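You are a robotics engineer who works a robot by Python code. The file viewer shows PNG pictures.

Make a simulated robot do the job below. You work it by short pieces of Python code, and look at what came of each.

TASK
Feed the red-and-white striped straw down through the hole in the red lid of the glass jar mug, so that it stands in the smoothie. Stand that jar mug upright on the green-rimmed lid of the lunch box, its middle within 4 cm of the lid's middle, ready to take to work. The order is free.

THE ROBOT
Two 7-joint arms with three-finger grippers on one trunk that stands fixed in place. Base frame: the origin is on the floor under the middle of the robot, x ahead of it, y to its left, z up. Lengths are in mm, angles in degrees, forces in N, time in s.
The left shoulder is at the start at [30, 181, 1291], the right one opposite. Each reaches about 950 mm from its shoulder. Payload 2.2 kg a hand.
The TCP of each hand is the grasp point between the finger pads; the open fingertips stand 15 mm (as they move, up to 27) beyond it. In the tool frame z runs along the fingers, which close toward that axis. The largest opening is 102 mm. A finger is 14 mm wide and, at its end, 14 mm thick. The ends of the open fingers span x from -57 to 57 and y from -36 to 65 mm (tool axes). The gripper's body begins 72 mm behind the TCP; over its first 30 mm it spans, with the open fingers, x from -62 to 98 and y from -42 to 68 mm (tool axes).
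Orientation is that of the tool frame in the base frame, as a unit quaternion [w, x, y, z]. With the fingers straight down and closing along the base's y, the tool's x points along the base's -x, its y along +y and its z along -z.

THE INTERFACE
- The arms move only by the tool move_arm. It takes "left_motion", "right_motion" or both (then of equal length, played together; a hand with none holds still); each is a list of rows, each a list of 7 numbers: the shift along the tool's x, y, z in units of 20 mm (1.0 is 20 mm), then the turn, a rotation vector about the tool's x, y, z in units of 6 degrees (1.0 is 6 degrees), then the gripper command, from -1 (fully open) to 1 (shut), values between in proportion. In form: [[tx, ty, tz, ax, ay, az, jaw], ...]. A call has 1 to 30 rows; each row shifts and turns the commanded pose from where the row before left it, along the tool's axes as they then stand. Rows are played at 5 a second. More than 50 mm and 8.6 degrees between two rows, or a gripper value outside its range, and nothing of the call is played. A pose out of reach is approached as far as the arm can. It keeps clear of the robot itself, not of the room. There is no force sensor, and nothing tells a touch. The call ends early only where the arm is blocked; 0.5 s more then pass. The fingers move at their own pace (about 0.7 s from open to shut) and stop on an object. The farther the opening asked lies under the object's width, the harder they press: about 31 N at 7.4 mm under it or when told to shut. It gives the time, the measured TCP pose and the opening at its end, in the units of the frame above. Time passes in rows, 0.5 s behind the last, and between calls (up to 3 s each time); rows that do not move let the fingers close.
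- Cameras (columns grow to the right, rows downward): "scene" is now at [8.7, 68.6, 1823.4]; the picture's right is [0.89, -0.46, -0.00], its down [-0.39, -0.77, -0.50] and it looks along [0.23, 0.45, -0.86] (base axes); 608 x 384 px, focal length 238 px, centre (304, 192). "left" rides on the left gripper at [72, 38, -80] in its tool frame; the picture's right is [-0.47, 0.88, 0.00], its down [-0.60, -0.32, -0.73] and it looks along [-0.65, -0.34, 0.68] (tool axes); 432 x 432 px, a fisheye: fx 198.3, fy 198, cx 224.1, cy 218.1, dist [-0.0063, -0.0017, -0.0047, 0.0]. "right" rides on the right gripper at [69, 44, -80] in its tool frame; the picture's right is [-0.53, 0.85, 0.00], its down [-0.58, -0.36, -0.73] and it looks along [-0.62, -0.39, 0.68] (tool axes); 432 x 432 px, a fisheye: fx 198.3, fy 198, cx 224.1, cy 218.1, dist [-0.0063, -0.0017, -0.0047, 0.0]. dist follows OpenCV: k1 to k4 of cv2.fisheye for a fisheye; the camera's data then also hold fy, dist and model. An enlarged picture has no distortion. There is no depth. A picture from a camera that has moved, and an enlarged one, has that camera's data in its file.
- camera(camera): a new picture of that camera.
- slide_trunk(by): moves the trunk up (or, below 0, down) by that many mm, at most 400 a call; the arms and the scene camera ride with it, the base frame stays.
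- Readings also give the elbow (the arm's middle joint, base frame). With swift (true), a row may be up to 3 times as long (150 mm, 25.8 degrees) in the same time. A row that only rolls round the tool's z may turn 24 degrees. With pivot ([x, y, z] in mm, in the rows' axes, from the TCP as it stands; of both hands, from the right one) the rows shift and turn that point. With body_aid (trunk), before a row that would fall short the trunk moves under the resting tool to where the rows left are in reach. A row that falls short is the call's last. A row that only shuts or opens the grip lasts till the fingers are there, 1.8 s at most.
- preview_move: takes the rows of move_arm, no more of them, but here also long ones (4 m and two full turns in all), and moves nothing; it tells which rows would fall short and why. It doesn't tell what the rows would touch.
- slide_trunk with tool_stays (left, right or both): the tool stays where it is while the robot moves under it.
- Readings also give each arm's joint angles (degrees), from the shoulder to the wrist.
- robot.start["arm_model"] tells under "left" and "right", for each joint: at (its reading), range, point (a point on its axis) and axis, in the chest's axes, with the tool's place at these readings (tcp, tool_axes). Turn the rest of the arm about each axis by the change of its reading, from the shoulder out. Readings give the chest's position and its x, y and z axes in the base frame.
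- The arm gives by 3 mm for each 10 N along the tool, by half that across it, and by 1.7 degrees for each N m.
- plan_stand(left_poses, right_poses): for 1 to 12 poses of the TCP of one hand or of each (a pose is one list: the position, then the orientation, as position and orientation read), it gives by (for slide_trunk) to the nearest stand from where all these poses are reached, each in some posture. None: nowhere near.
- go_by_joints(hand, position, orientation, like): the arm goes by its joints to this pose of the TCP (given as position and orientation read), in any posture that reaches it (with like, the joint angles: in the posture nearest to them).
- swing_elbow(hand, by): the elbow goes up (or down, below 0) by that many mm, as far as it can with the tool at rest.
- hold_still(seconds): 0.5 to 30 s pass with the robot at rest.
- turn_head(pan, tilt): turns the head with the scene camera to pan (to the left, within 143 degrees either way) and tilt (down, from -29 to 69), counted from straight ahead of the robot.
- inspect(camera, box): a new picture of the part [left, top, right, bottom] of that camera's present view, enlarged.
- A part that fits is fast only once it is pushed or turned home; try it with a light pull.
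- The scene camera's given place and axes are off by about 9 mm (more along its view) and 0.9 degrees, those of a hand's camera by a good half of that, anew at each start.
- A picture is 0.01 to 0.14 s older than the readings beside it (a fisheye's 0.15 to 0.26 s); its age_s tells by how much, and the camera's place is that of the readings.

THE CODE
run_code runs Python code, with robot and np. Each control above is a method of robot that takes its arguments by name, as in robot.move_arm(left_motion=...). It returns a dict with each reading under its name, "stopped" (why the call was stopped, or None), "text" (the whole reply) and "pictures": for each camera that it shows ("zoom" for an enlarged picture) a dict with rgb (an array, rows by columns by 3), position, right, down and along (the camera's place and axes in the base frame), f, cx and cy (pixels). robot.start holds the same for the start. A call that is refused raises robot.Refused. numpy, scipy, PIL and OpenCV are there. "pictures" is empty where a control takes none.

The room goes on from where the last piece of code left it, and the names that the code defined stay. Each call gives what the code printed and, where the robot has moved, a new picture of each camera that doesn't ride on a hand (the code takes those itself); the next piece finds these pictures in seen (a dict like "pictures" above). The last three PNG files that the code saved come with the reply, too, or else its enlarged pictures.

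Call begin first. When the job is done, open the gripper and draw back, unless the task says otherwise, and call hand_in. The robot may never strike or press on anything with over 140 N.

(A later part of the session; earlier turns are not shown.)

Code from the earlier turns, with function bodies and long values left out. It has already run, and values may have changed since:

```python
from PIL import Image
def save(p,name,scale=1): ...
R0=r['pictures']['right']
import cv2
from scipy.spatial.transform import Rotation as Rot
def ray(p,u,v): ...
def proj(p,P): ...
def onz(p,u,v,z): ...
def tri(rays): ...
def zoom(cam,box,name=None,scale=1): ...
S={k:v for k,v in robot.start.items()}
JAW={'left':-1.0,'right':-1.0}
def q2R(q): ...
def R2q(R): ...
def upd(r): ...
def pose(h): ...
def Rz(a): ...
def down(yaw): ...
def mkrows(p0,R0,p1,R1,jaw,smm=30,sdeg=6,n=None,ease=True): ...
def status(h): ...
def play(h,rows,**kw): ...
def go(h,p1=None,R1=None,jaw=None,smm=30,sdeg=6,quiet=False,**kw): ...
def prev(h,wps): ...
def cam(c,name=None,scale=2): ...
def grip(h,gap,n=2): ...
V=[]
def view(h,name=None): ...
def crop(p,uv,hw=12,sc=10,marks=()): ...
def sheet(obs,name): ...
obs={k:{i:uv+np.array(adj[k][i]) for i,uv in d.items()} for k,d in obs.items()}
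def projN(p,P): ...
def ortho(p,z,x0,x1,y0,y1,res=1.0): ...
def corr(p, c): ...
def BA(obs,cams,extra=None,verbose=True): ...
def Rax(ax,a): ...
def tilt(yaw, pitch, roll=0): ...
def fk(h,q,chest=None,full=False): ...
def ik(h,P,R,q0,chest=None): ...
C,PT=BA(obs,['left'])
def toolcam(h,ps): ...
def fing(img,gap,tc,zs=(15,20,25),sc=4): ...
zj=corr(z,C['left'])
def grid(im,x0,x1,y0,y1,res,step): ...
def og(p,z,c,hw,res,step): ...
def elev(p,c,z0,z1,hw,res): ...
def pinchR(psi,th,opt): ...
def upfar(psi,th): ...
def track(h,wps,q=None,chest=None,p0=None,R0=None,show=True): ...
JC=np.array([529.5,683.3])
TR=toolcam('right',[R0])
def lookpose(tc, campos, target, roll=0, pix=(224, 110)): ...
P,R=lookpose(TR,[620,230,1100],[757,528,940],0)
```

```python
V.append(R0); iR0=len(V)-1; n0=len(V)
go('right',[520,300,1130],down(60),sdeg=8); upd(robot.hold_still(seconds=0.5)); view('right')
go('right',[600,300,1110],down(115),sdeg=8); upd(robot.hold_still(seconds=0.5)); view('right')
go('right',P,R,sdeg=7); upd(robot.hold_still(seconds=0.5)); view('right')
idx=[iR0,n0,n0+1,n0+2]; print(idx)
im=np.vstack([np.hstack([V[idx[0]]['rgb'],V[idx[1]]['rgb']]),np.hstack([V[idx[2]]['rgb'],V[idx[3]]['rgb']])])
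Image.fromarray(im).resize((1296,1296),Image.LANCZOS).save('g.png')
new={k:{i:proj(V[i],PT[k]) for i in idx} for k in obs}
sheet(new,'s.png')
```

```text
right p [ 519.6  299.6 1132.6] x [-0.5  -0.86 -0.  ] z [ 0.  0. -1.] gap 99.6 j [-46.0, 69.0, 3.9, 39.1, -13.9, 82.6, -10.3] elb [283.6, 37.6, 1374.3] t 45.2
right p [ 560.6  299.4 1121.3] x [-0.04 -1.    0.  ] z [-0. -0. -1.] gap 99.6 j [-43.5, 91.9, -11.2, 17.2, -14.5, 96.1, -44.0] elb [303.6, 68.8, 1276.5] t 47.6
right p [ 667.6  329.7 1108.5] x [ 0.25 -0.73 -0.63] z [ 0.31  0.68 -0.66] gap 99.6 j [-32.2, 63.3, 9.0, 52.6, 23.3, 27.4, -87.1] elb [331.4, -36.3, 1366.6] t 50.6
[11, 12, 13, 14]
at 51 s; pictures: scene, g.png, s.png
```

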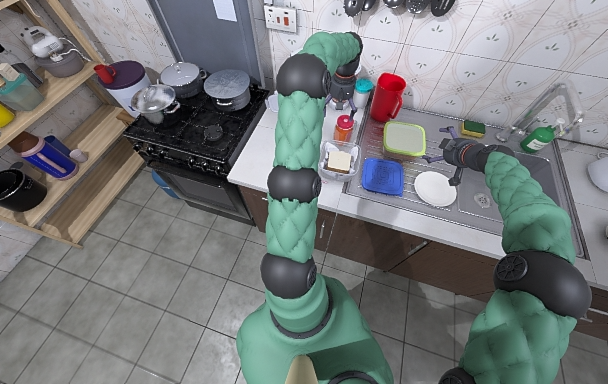

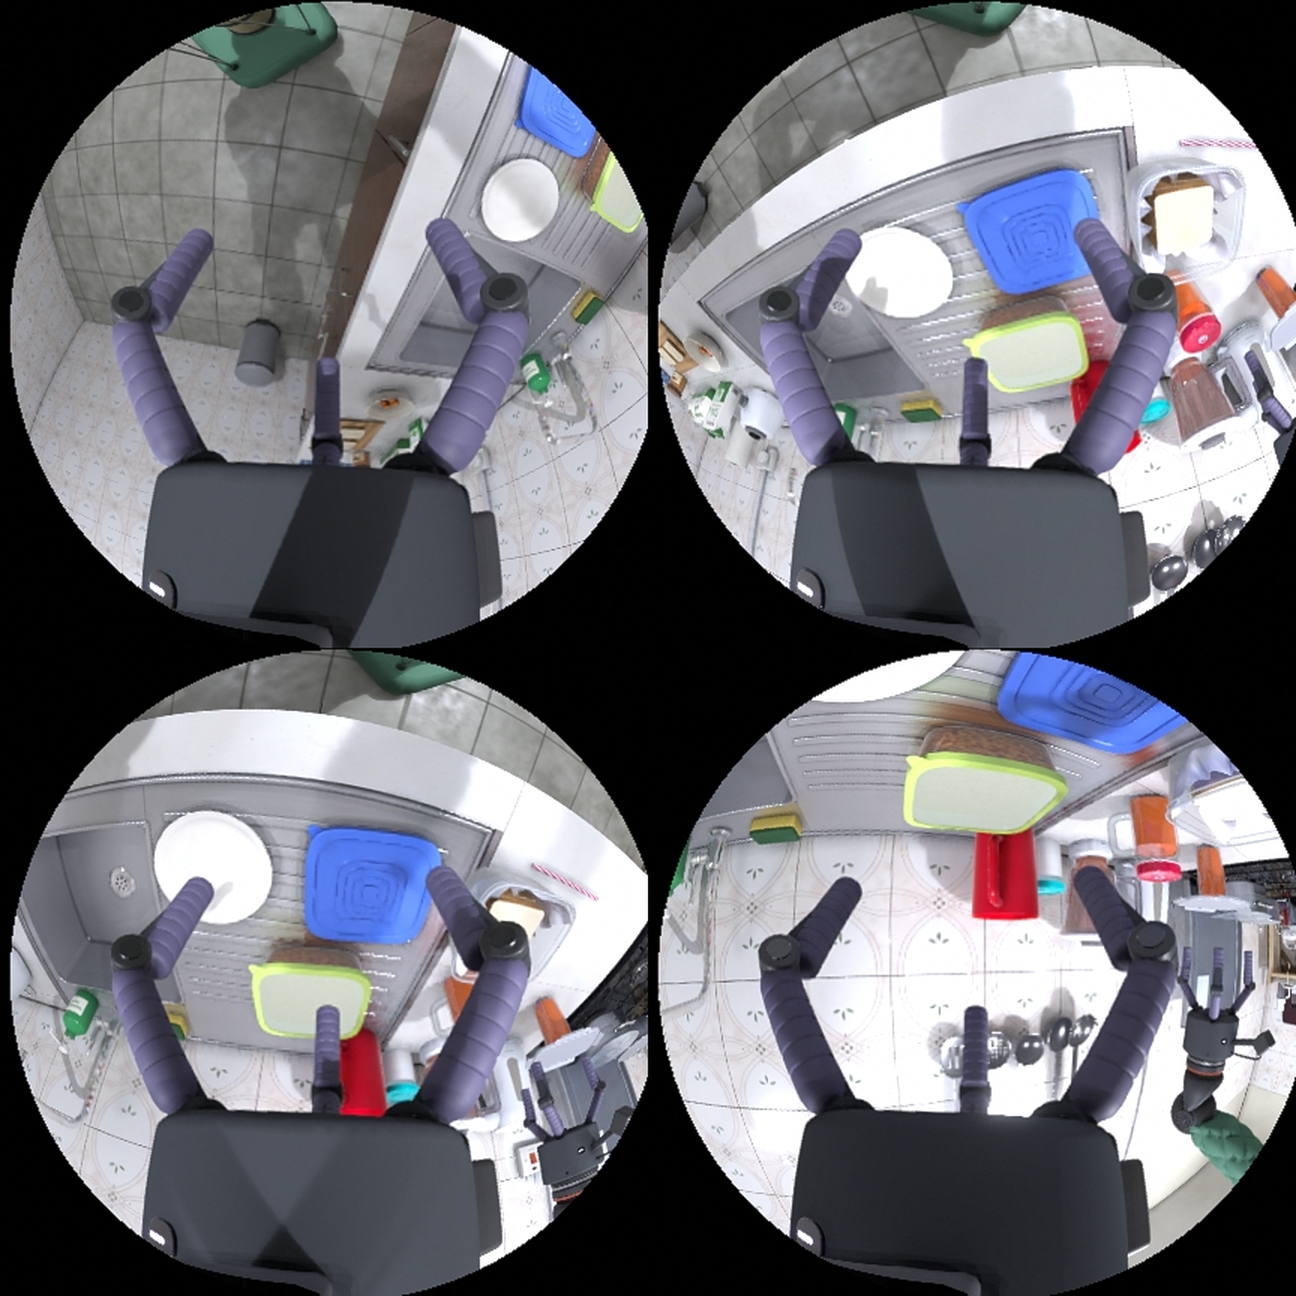

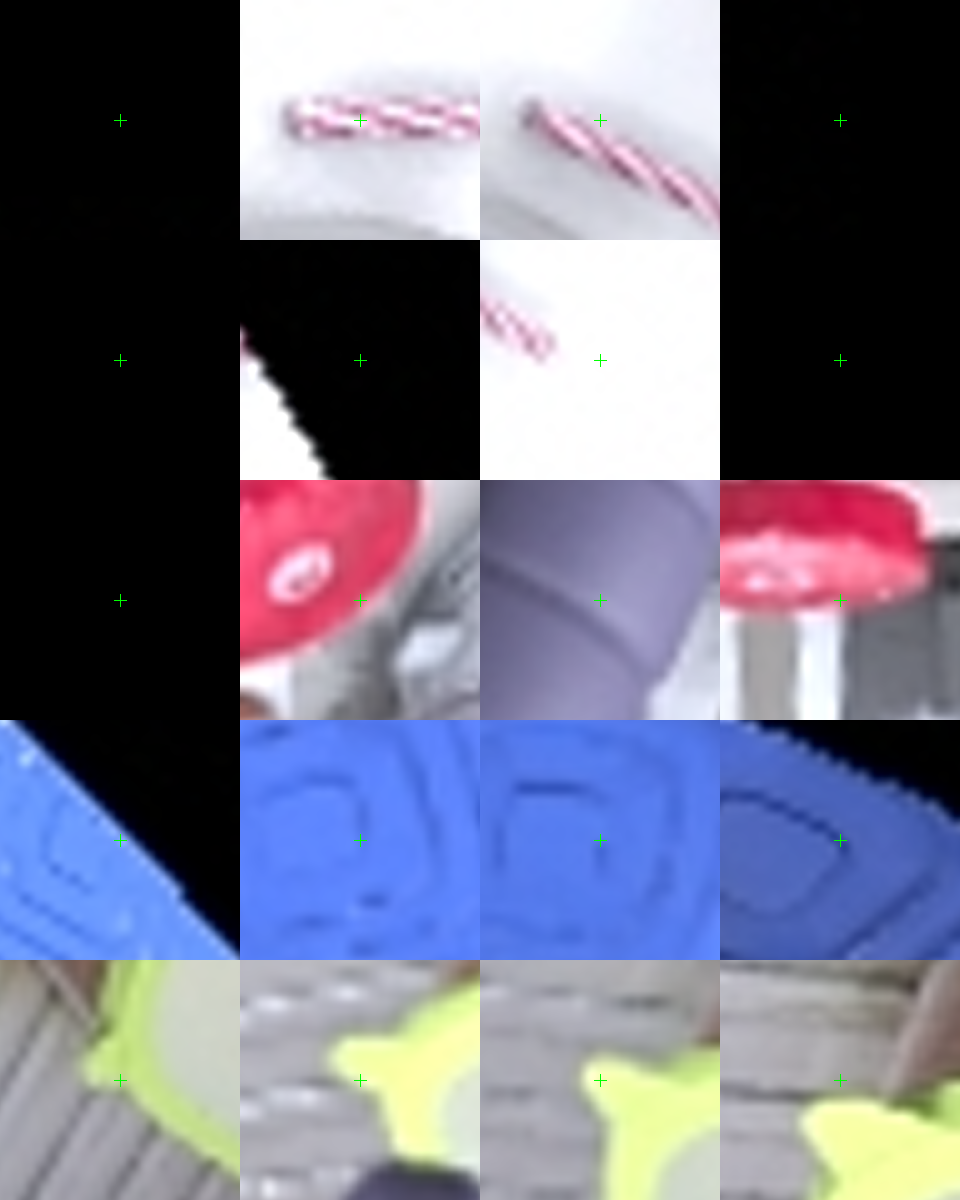

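```python
add={'A':{12:(-7,0),13:(-7,-0.8)},'B':{13:(-5,-1.2)},'hole':{12:(-6,-2.7),14:(-6,-2.2)},'blue':{12:(-4.5,-1.3),13:(-5,-0.2),14:(-7,1.3)},'tab':{11:(-3.2,-1),12:(-2.8,-2.3),13:(-1.3,-1.8),14:(-3,3)}}
for k,d in add.items():
    for i,a in d.items(): obs[k][i]=new[k][i]+np.array(a)
C,PT=BA(obs,['left','right'])
def zoomat(c,P,hw,name=None,scale=2):
    p=cam(c); cc=C.get(c,np.zeros(6)); uv=proj(corr(p,cc),P)
    W,H=p['rgb'].shape[1],p['rgb'].shape[0]
    u=np.clip(uv[0],hw,W-hw); v=np.clip(uv[1],hw,H-hw)
    z=zoom(c,[round(u-hw),round(v-hw),round(u+hw),round(v+hw)],name,scale); zc=corr(z,cc); zc['raw']=z
    return zc
zr=zoomat('right',[530,683,930],36,'z.png')
zl=zoomat('right',[757,528,920],70,'z2.png')
Image.fromarray(elev(zr,JC,840,1020,80,0.2)).save('e.png')
```

```text
{'left': array([ 2.22, -0.79, -8.04,  0.22,  0.35,  0.21]), 'right': array([  5.66,   1.2 , -10.09,  -0.44,   0.34,   0.05])} sd [1.2  1.13 0.67 0.14 0.15 0.1  2.13 2.18 1.2  0.3  0.21 0.18] rms 0.9758761223671556
A [350.22 506.43 864.12] [0.63 0.54 1.78] [[0.7, 0.1], [-0.3, 0.1], [-1.1, -0.2], [-0.8, 0.2], [0.7, -0.1], [0.3, -0.3], [-0.1, 0.3], [0.3, -0.3], [0.5, -0.6]]
B [219.94 638.73 864.67] [0.81 0.82 2.37] [[0.4, -0.6], [0.0, 0.3], [0.5, -0.1], [-0.6, -0.6], [-0.1, 0.5], [-0.6, -0.6], [0.1, 0.6], [0.2, -0.1]]
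hole [529.8  683.95 991.81] [0.7  0.98 1.31] [[0.8, -0.1], [-0.2, 0.2], [0.2, 0.4], [-1.2, -0.6], [-0.4, -0.2], [0.5, -0.4], [-0.3, -0.1], [-0.0, 0.3], [0.1, 0.5]]
blue [582.34 427.93 868.56] [0.93 0.74 1.53] [[0.9, -0.3], [-1.2, 0.1], [0.6, 0.3], [0.2, 0.1], [-1.4, -1.0], [0.3, 0.2], [-0.4, 0.3], [0.3, -0.8], [-0.1, 0.4]]
tab [769.5  402.33 921.32] [1.5  0.86 1.5 ] [[0.3, -0.2], [-0.6, 0.1], [-0.4, 0.3], [0.1, 0.5], [0.1, 0.1], [-0.1, 0.1], [0.7, 0.0], [-1.1, -0.2], [-0.0, 0.0], [-0.6, 0.1], [0.2, 0.0]]
view dir [-0.17  0.99  0.  ]
at 51 s; pictures: z.png, z2.png, e.png
```

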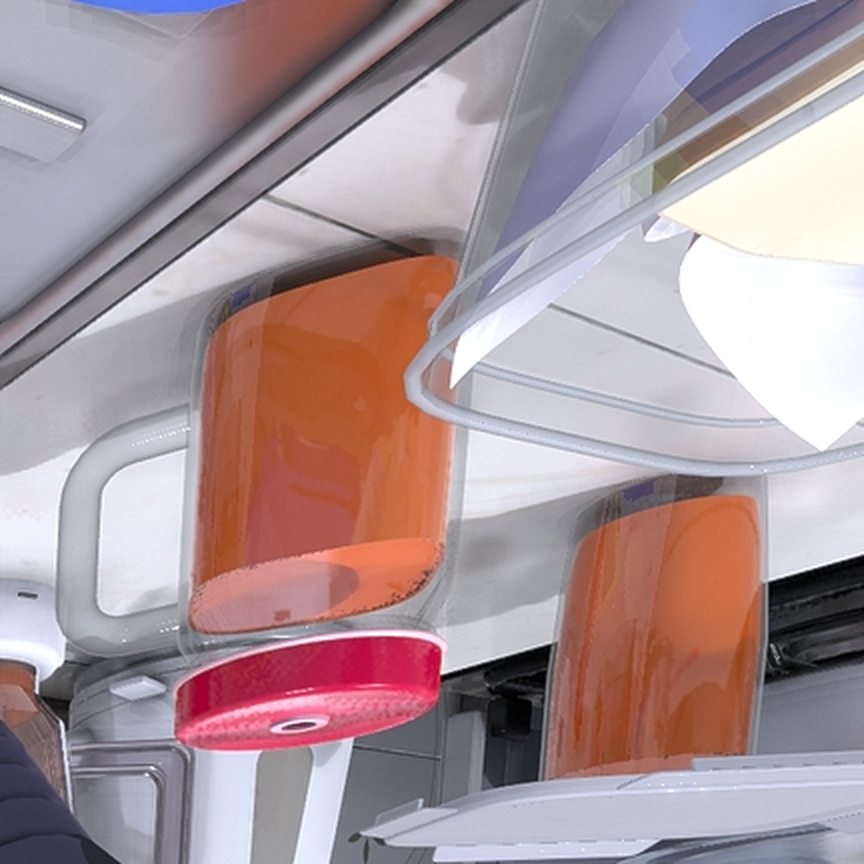

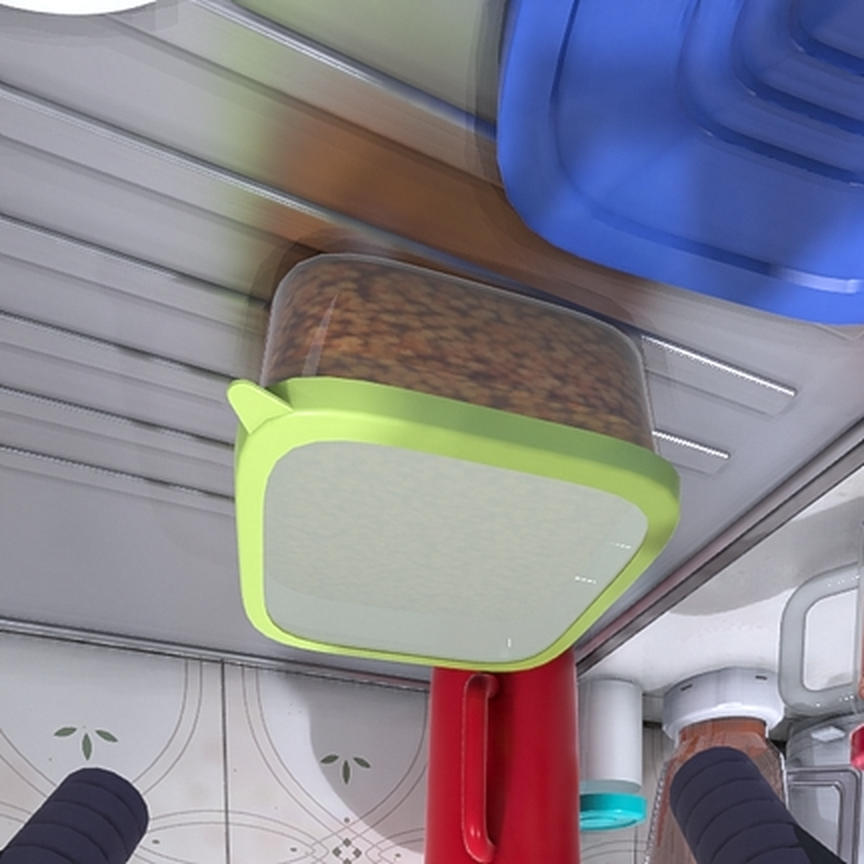

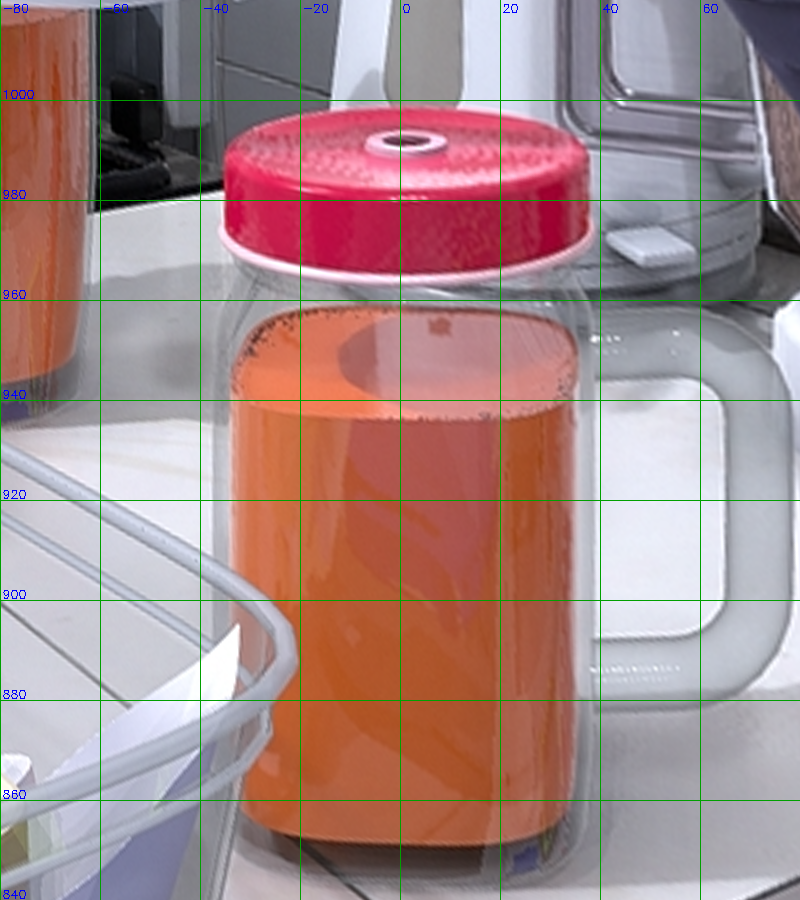

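```python
def panel(p,z):
    b=(620,900,390,670); im=ortho(p,z,*b,1.0).astype(int)
    g=((im[...,1]-im[...,2])>45)&(im[...,1]>im[...,0])
    n,lab,st,ce=cv2.connectedComponentsWithStats((~g).astype(np.uint8),connectivity=4)
    l=lab[670-528,757-620]
    return np.array([620+ce[l][0],670-ce[l][1]]),st[l][4]
vs={'zl':zl,'V5':corr(V[5],C['left']),'V14':corr(V[14],C['right']),'V3':corr(V[3],C['left']),'V2':corr(V[2],C['left']),'V1':corr(V[1],C['left']),'V7':corr(V[7],C['left'])}
for z in (920,924,928,932):
    print(z,[(k,np.round(panel(p,z)[0],1).tolist(),int(panel(p,z)[1])) for k,p in vs.items()])
```

```text
920 [('zl', [759.9, 534.2], 25374), ('V5', [761.0, 532.2], 24876), ('V14', [760.0, 533.9], 24842), ('V3', [763.6, 529.8], 25037), ('V2', [764.5, 530.4], 69982), ('V1', [764.3, 528.4], 25169), ('V7', [762.1, 532.2], 68979)]
924 [('zl', [756.5, 527.2], 24252), ('V5', [758.2, 531.0], 24288), ('V14', [756.7, 526.9], 23752), ('V3', [757.8, 529.8], 24418), ('V2', [765.1, 530.3], 70213), ('V1', [759.0, 528.8], 24632), ('V7', [762.9, 532.0], 69270)]
928 [('zl', [753.2, 520.2], 23162), ('V5', [755.4, 529.9], 23700), ('V14', [753.3, 519.9], 22681), ('V3', [751.8, 529.8], 23783), ('V2', [765.6, 530.2], 70439), ('V1', [753.7, 529.2], 24083), ('V7', [763.7, 531.9], 69592)]
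932 [('zl', [749.8, 513.1], 22080), ('V5', [752.5, 528.8], 23130), ('V14', [750.0, 512.9], 21626), ('V3', [745.9, 529.8], 23173), ('V2', [766.1, 530.1], 70666), ('V1', [748.3, 529.5], 23551), ('V7', [764.5, 531.8], 69869)]
at 51 s; pictures: none, as the robot has not moved
```

```python
zj=corr(z,C['left']) if isinstance(z,dict) else zj
h=onz(zj,416/2,828/2,948); c=onz(zj,446.5/2,594/2,992); print(h,c,np.degrees(np.arctan2(*(h-c)[1::-1])),np.linalg.norm((h-c)[:2]))
JC=np.array([530.2,683.7]); psi=4; th=45
Rg=pinchR(psi,th,3); Tg=np.r_[JC,936]+26*upfar(psi,th)
w=[([450,650,1110],pinchR(psi,10,3)),(Tg-130*Rg[:,2],Rg)]
prev('left',w+[(Tg,Rg)])
for P,R in w: go('left',P,R,sdeg=7)
upd(robot.hold_still(seconds=0.5)); p=view('left','l.png')
zp=zoomat('left',np.r_[JC,940],70,'z.png')
Image.fromarray(np.hstack([og(zp,947,JC,70,0.2,10),og(zj,947,JC,70,0.2,10)])).save('o.png')
```

```text
[604.79 691.25 948.  ] [530.83 683.64 992.  ] 5.877808475272002 74.34774922929407
6 every row is in reach
left p [ 451.2  651.4 1110.5] x [ 0.88 -0.44  0.15] z [ 0.17  0.01 -0.98] gap 99.7 j [45.8, 28.0, -5.6, 79.5, -8.1, 56.2, 109.2] elb [163.4, 422.0, 1454.7] t 54.2
left p [ 456.3  677.8 1046.9] x [ 0.64 -0.45  0.62] z [ 0.71  0.05 -0.7 ] gap 99.7 j [59.8, 23.3, 6.4, 90.3, 61.9, 32.0, 39.4] elb [130.0, 452.3, 1437.8] t 56.3
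at 57 s; pictures: scene, l.png, z.png, o.png
```

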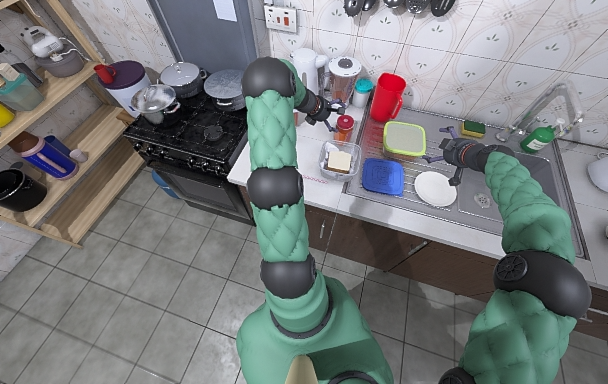

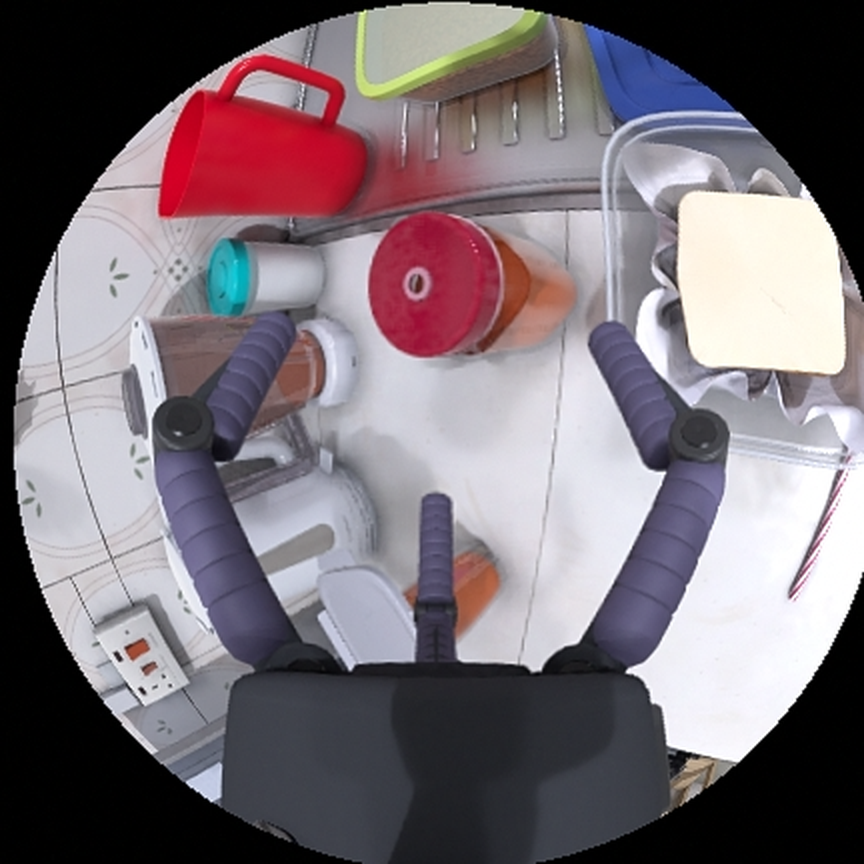

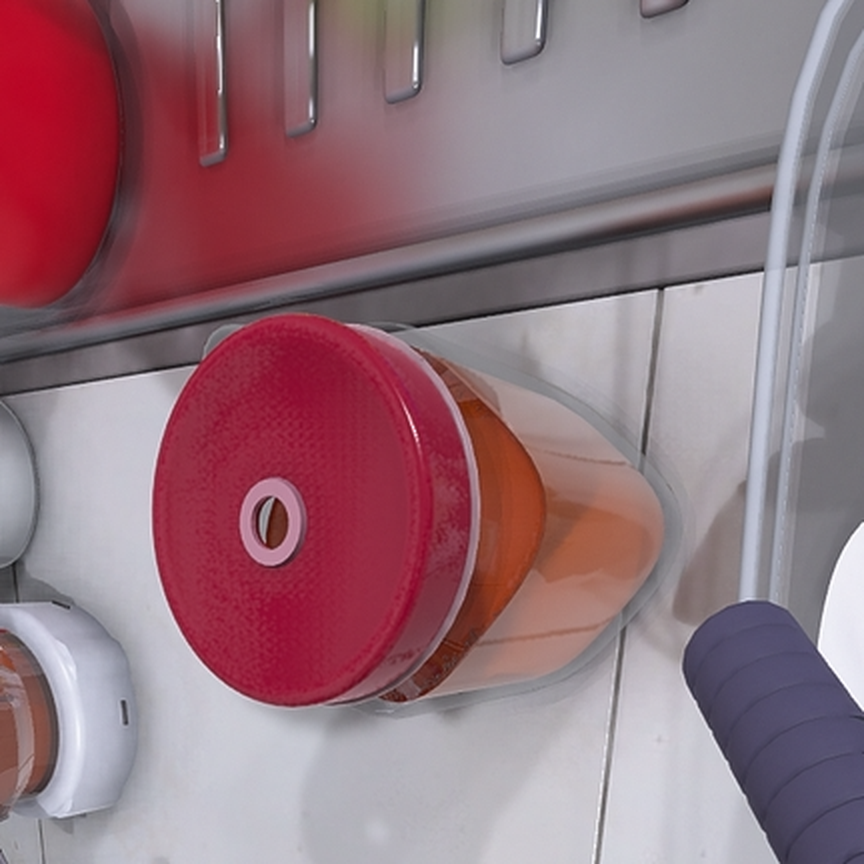

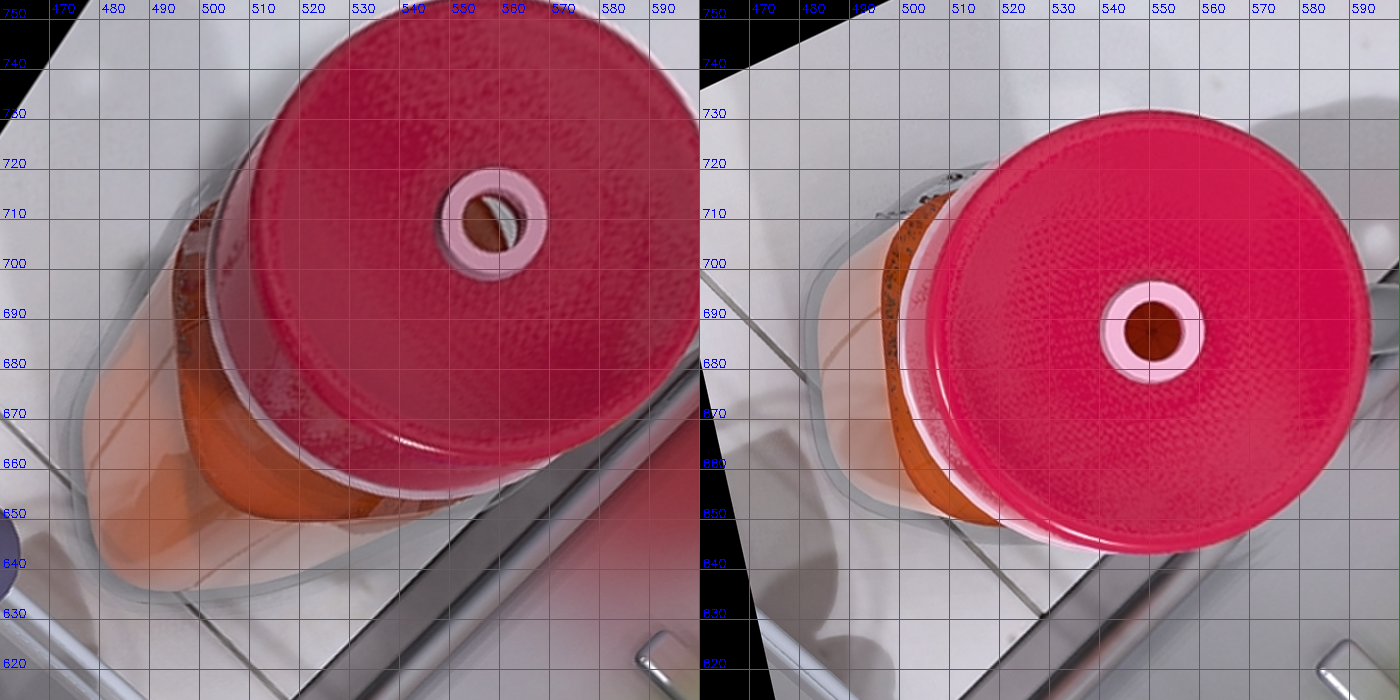

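```python
print(onz(zp,272/2,521/2,992), tri([ray(zp,272/2,521/2),ray(zj,446.5/2,594/2),ray(zr,296/2,726/2)]))
psi=5.5; JC=np.array([530.3,683.6])
Rg=pinchR(psi,th,3); Tg=np.r_[JC,936]+26*upfar(psi,th)
go('left',Tg-50*Rg[:,2],Rg,smm=15); upd(robot.hold_still(seconds=0.5))
def draw_fingers(zc,h,gap=None,scale=2,ext=None,img=None):
    P,R=pose(h); gap=S[h+'_finger_gap'] if gap is None else gap
    im=cv2.resize(zc['rgb'].astype(np.uint8),None,fx=scale,fy=scale,interpolation=cv2.INTER_CUBIC) if img is None else img
    r=gap/2+7
    for a in (90,210,330):
        c=np.array([r*np.cos(np.radians(a)),r*np.sin(np.radians(a))])
        pts=np.array([P+R@np.r_[c,z] for z in (-15,0,15,27)])
        for uv in projN(zc,pts): cv2.circle(im,(int(uv[0]*scale),int(uv[1]*scale)),2,(0,255,0),-1)
    return im
p=view('left','l.png')
zr2=zoomat('right',[520,683,960],36)
Image.fromarray(draw_fingers(zr2,'left')[::-1,::-1]).save('z.png')
zp=zoomat('left',np.r_[JC,970],90,'z2.png')
```

```text
[529.09 683.56 992.  ] (array([530.81, 684.07, 991.2 ]), [1.0239593349356988, 0.5022504989003554, 0.7037984735865707])
left p [513.2 681.  992.2] x [ 0.65 -0.44  0.61] z [ 0.71  0.06 -0.71] gap 99.7 j [55.7, 33.0, 7.2, 81.8, 64.7, 27.1, 39.5] elb [169.6, 470.3, 1388.4] t 58.7
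at 59 s; pictures: scene, l.png, z.png, z2.png
```

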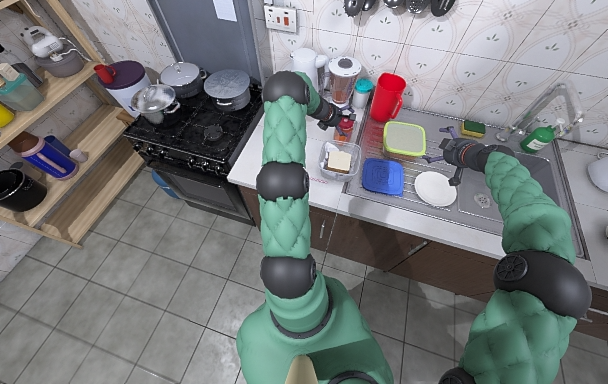

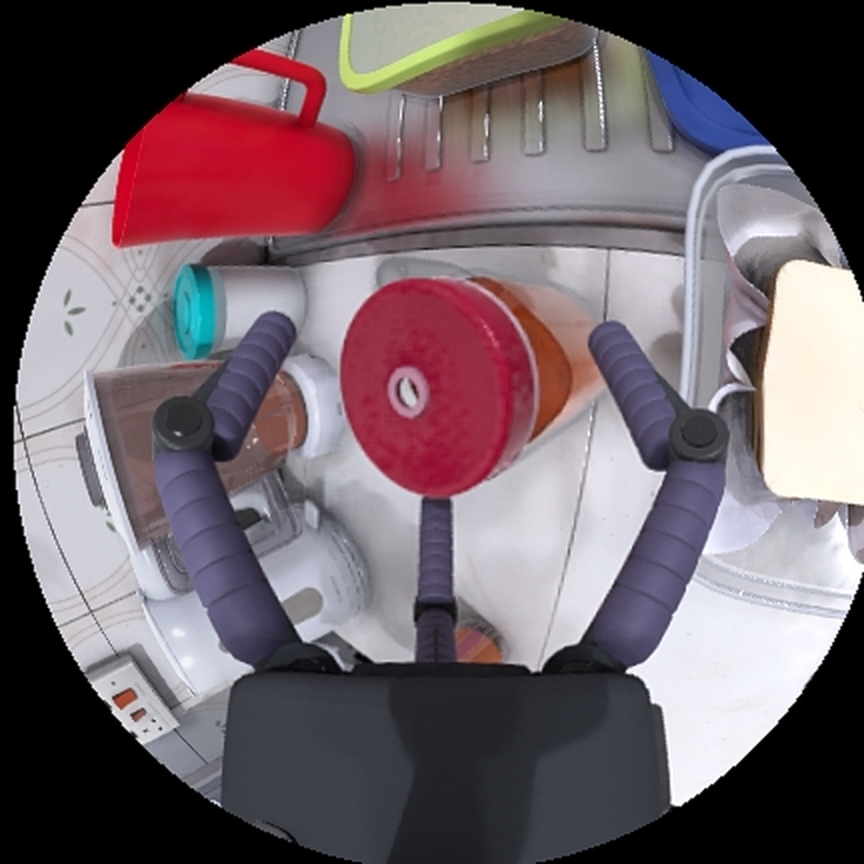

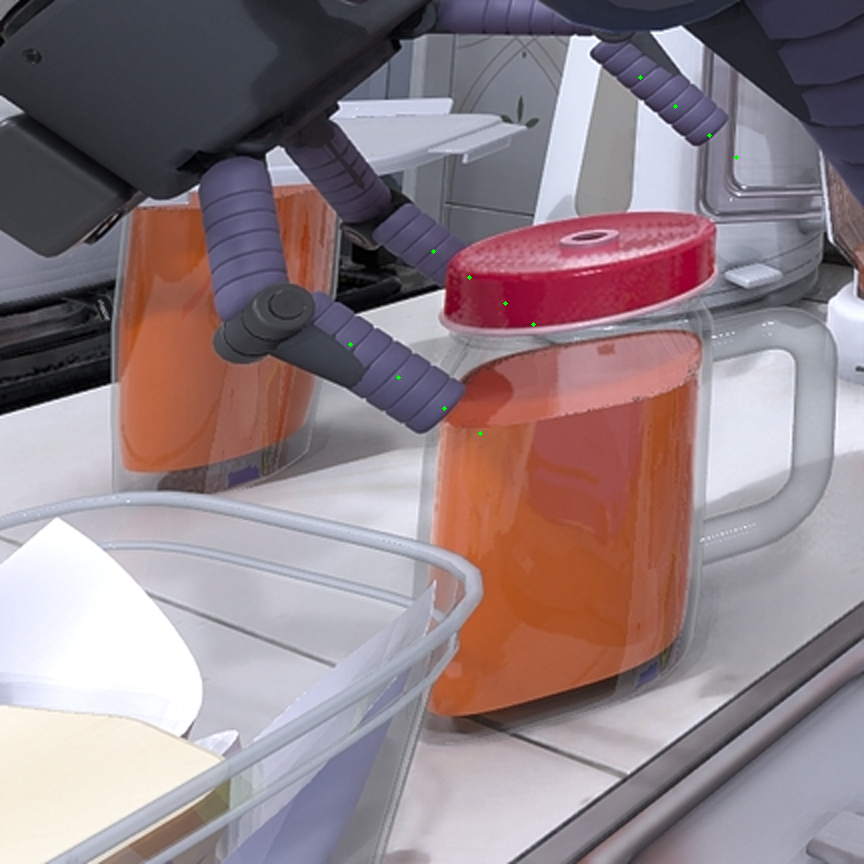

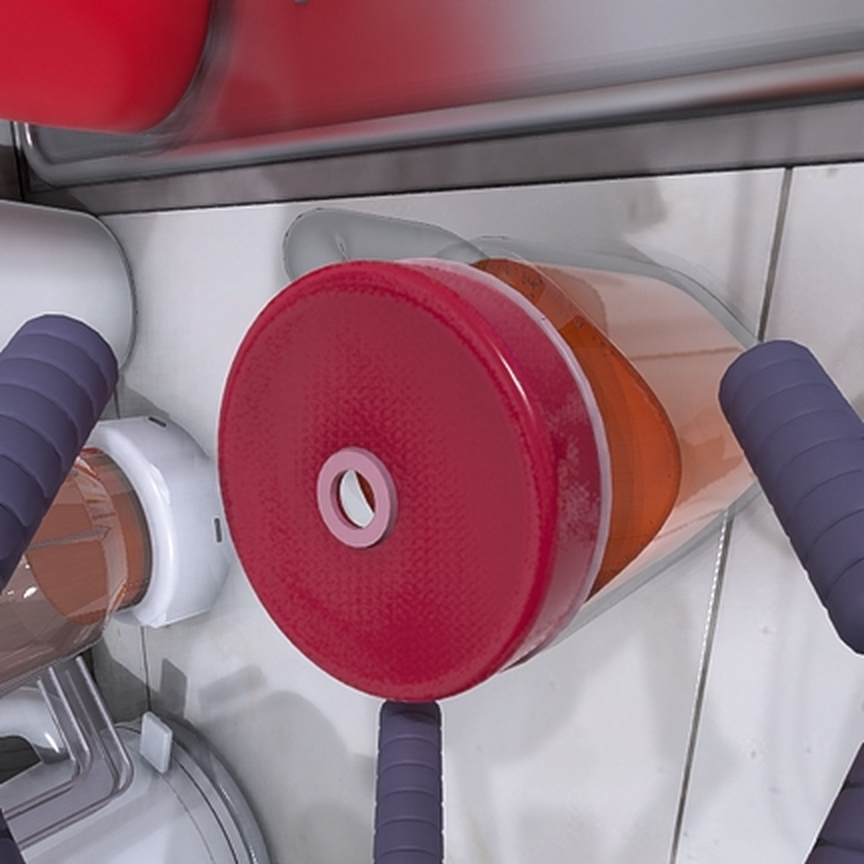

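```python
print(onz(zp,354/2,497/2,992))
go('left',Tg,Rg,smm=8); upd(robot.hold_still(seconds=0.5)); print(Tg)
p=view('left','l.png')
zr2=zoomat('right',[520,683,960],36)
Image.fromarray(draw_fingers(zr2,'left')[::-1,::-1]).save('z.png')
```

```text
[530.04 683.68 992.  ]
left p [550.  683.7 951.1] x [ 0.66 -0.44  0.61] z [ 0.7   0.07 -0.71] gap 99.7 j [53.6, 41.0, 6.6, 74.6, 64.0, 25.1, 41.5] elb [202.1, 482.0, 1342.7] t 61.5
[548.6  685.36 954.38]
at 62 s; pictures: scene, l.png, z.png
```

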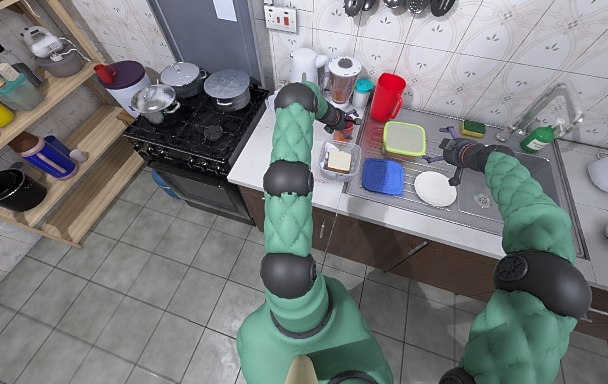

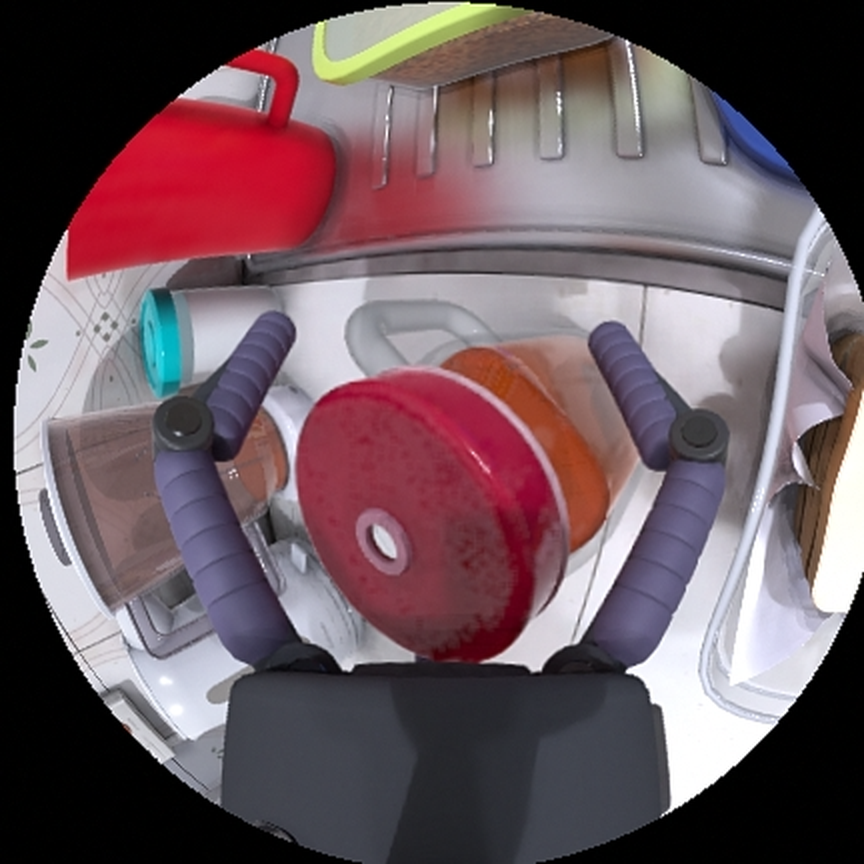

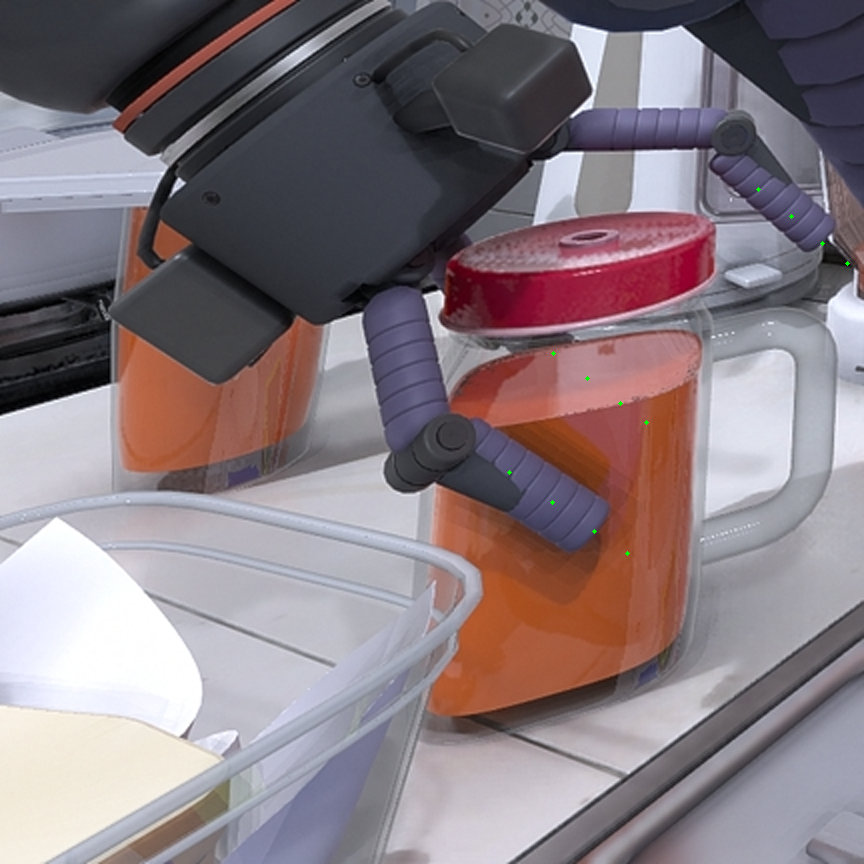

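```python
def rel(h,d=(0,0,0),dR=None,n=None,smm=8,sdeg=3,jaw=None,quiet=False):
    p0,R0=pose(h); R1=R0 if dR is None else dR@R0
    if jaw is not None: JAW[h]=jaw
    r=play(h,mkrows(p0,R0,p0+np.array(d,float),R1,JAW[h],smm,sdeg,n=n))
    if not quiet: status(h)
    return r
print(onz(corr(p,C['left']),384/2,542/2,992))
rel('left',[-1,1,3])
grip('left',93,3); grip('left',86,3); grip('left',76,4)
p=view('left','l.png')
zr2=zoomat('right',[520,683,960],36)
Image.fromarray(draw_fingers(zr2,'left')[::-1,::-1]).save('z.png')
```

```text
[528.75 680.42 992.  ]
left p [549.5 685.  953.9] x [ 0.66 -0.44  0.61] z [ 0.7   0.07 -0.71] gap 99.7 j [53.7, 40.8, 6.4, 74.6, 63.5, 25.2, 42.0] elb [198.9, 480.1, 1347.5] t 62.5
left p [549.8 685.  956. ] x [ 0.66 -0.44  0.61] z [ 0.7   0.07 -0.71] gap 90.9 j [53.6, 40.9, 6.2, 74.7, 63.0, 25.3, 42.7] elb [200.3, 479.1, 1346.8] t 63.4
left p [549.5 685.4 956.2] x [ 0.66 -0.44  0.61] z [ 0.7   0.07 -0.71] gap 89.9 j [53.6, 40.8, 6.3, 74.7, 63.4, 25.2, 42.3] elb [200.3, 479.1, 1346.8] t 64.6
left p [549.  687.4 956. ] x [ 0.66 -0.44  0.61] z [ 0.7   0.07 -0.71] gap 89.9 j [53.6, 40.9, 6.2, 74.6, 62.9, 25.2, 42.9] elb [200.3, 479.1, 1346.8] t 65.6
at 66 s; pictures: scene, l.png, z.png
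```

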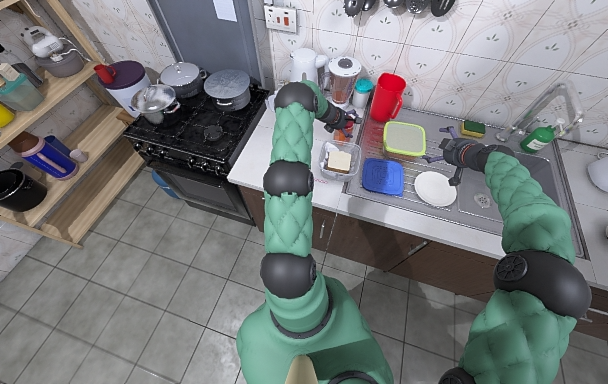

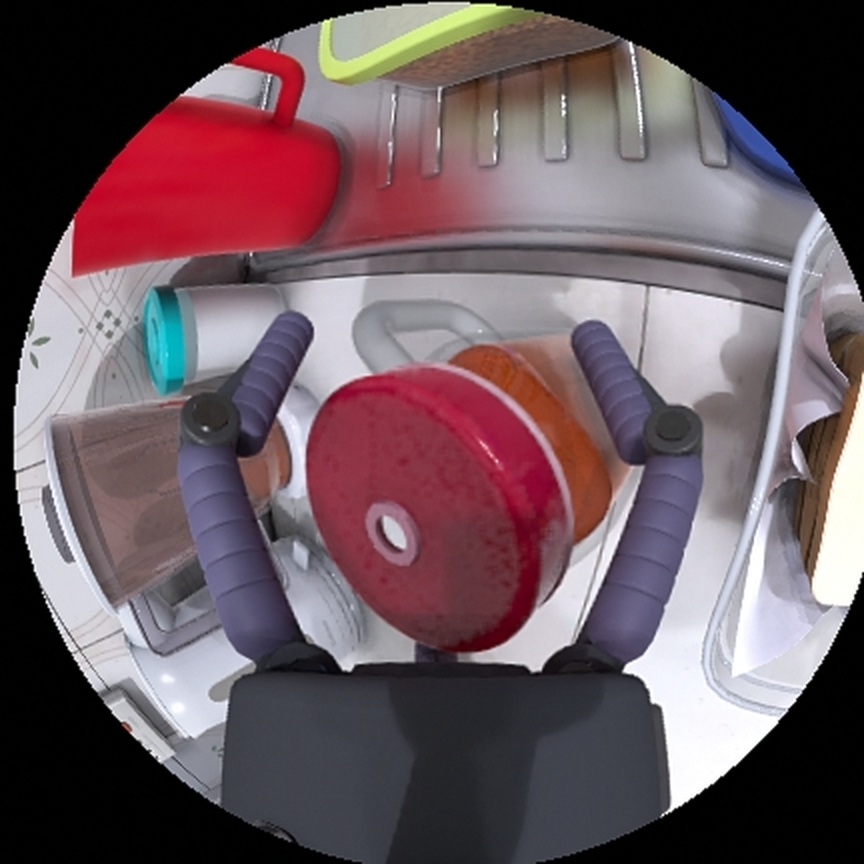

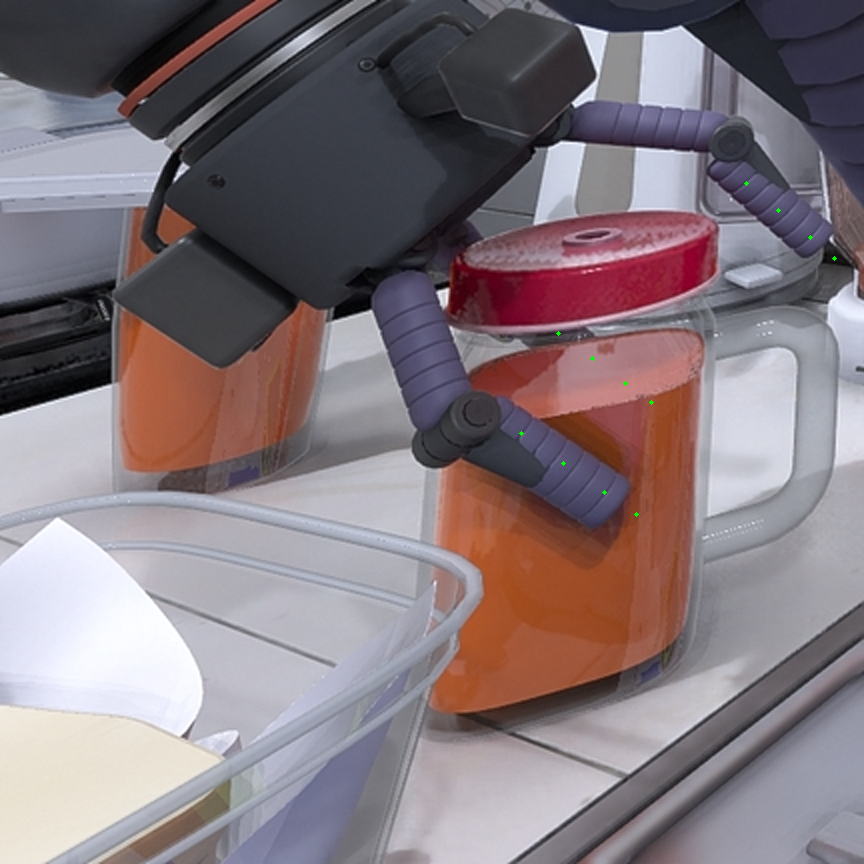

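```python
Pgrip,Rgrip=pose('left'); pgrip=p
rel('left',[0,0,25],smm=5); upd(robot.hold_still(seconds=1)); status('left')
p=view('left','l.png')
zr2=zoomat('right',[520,683,975],36)
Image.fromarray(draw_fingers(zr2,'left')[::-1,::-1]).save('z.png')
Image.fromarray(elev(zr2,JC+[0.5,0.5],850,1040,90,0.25)).save('e.png')
```

```text
left p [547.8 687.2 979.2] x [ 0.66 -0.44  0.61] z [ 0.7   0.07 -0.71] gap 89.9 j [53.3, 38.5, 5.4, 76.2, 60.8, 25.7, 45.4] elb [191.3, 476.7, 1365.3] t 67.5
left p [547.8 687.3 979.3] x [ 0.66 -0.44  0.61] z [ 0.7   0.08 -0.71] gap 89.9 j [53.3, 38.5, 5.4, 76.2, 60.9, 25.7, 45.3] elb [191.3, 476.7, 1365.3] t 68.5
view dir [-0.17  0.99  0.  ]
at 69 s; pictures: scene, l.png, z.png, e.png
```

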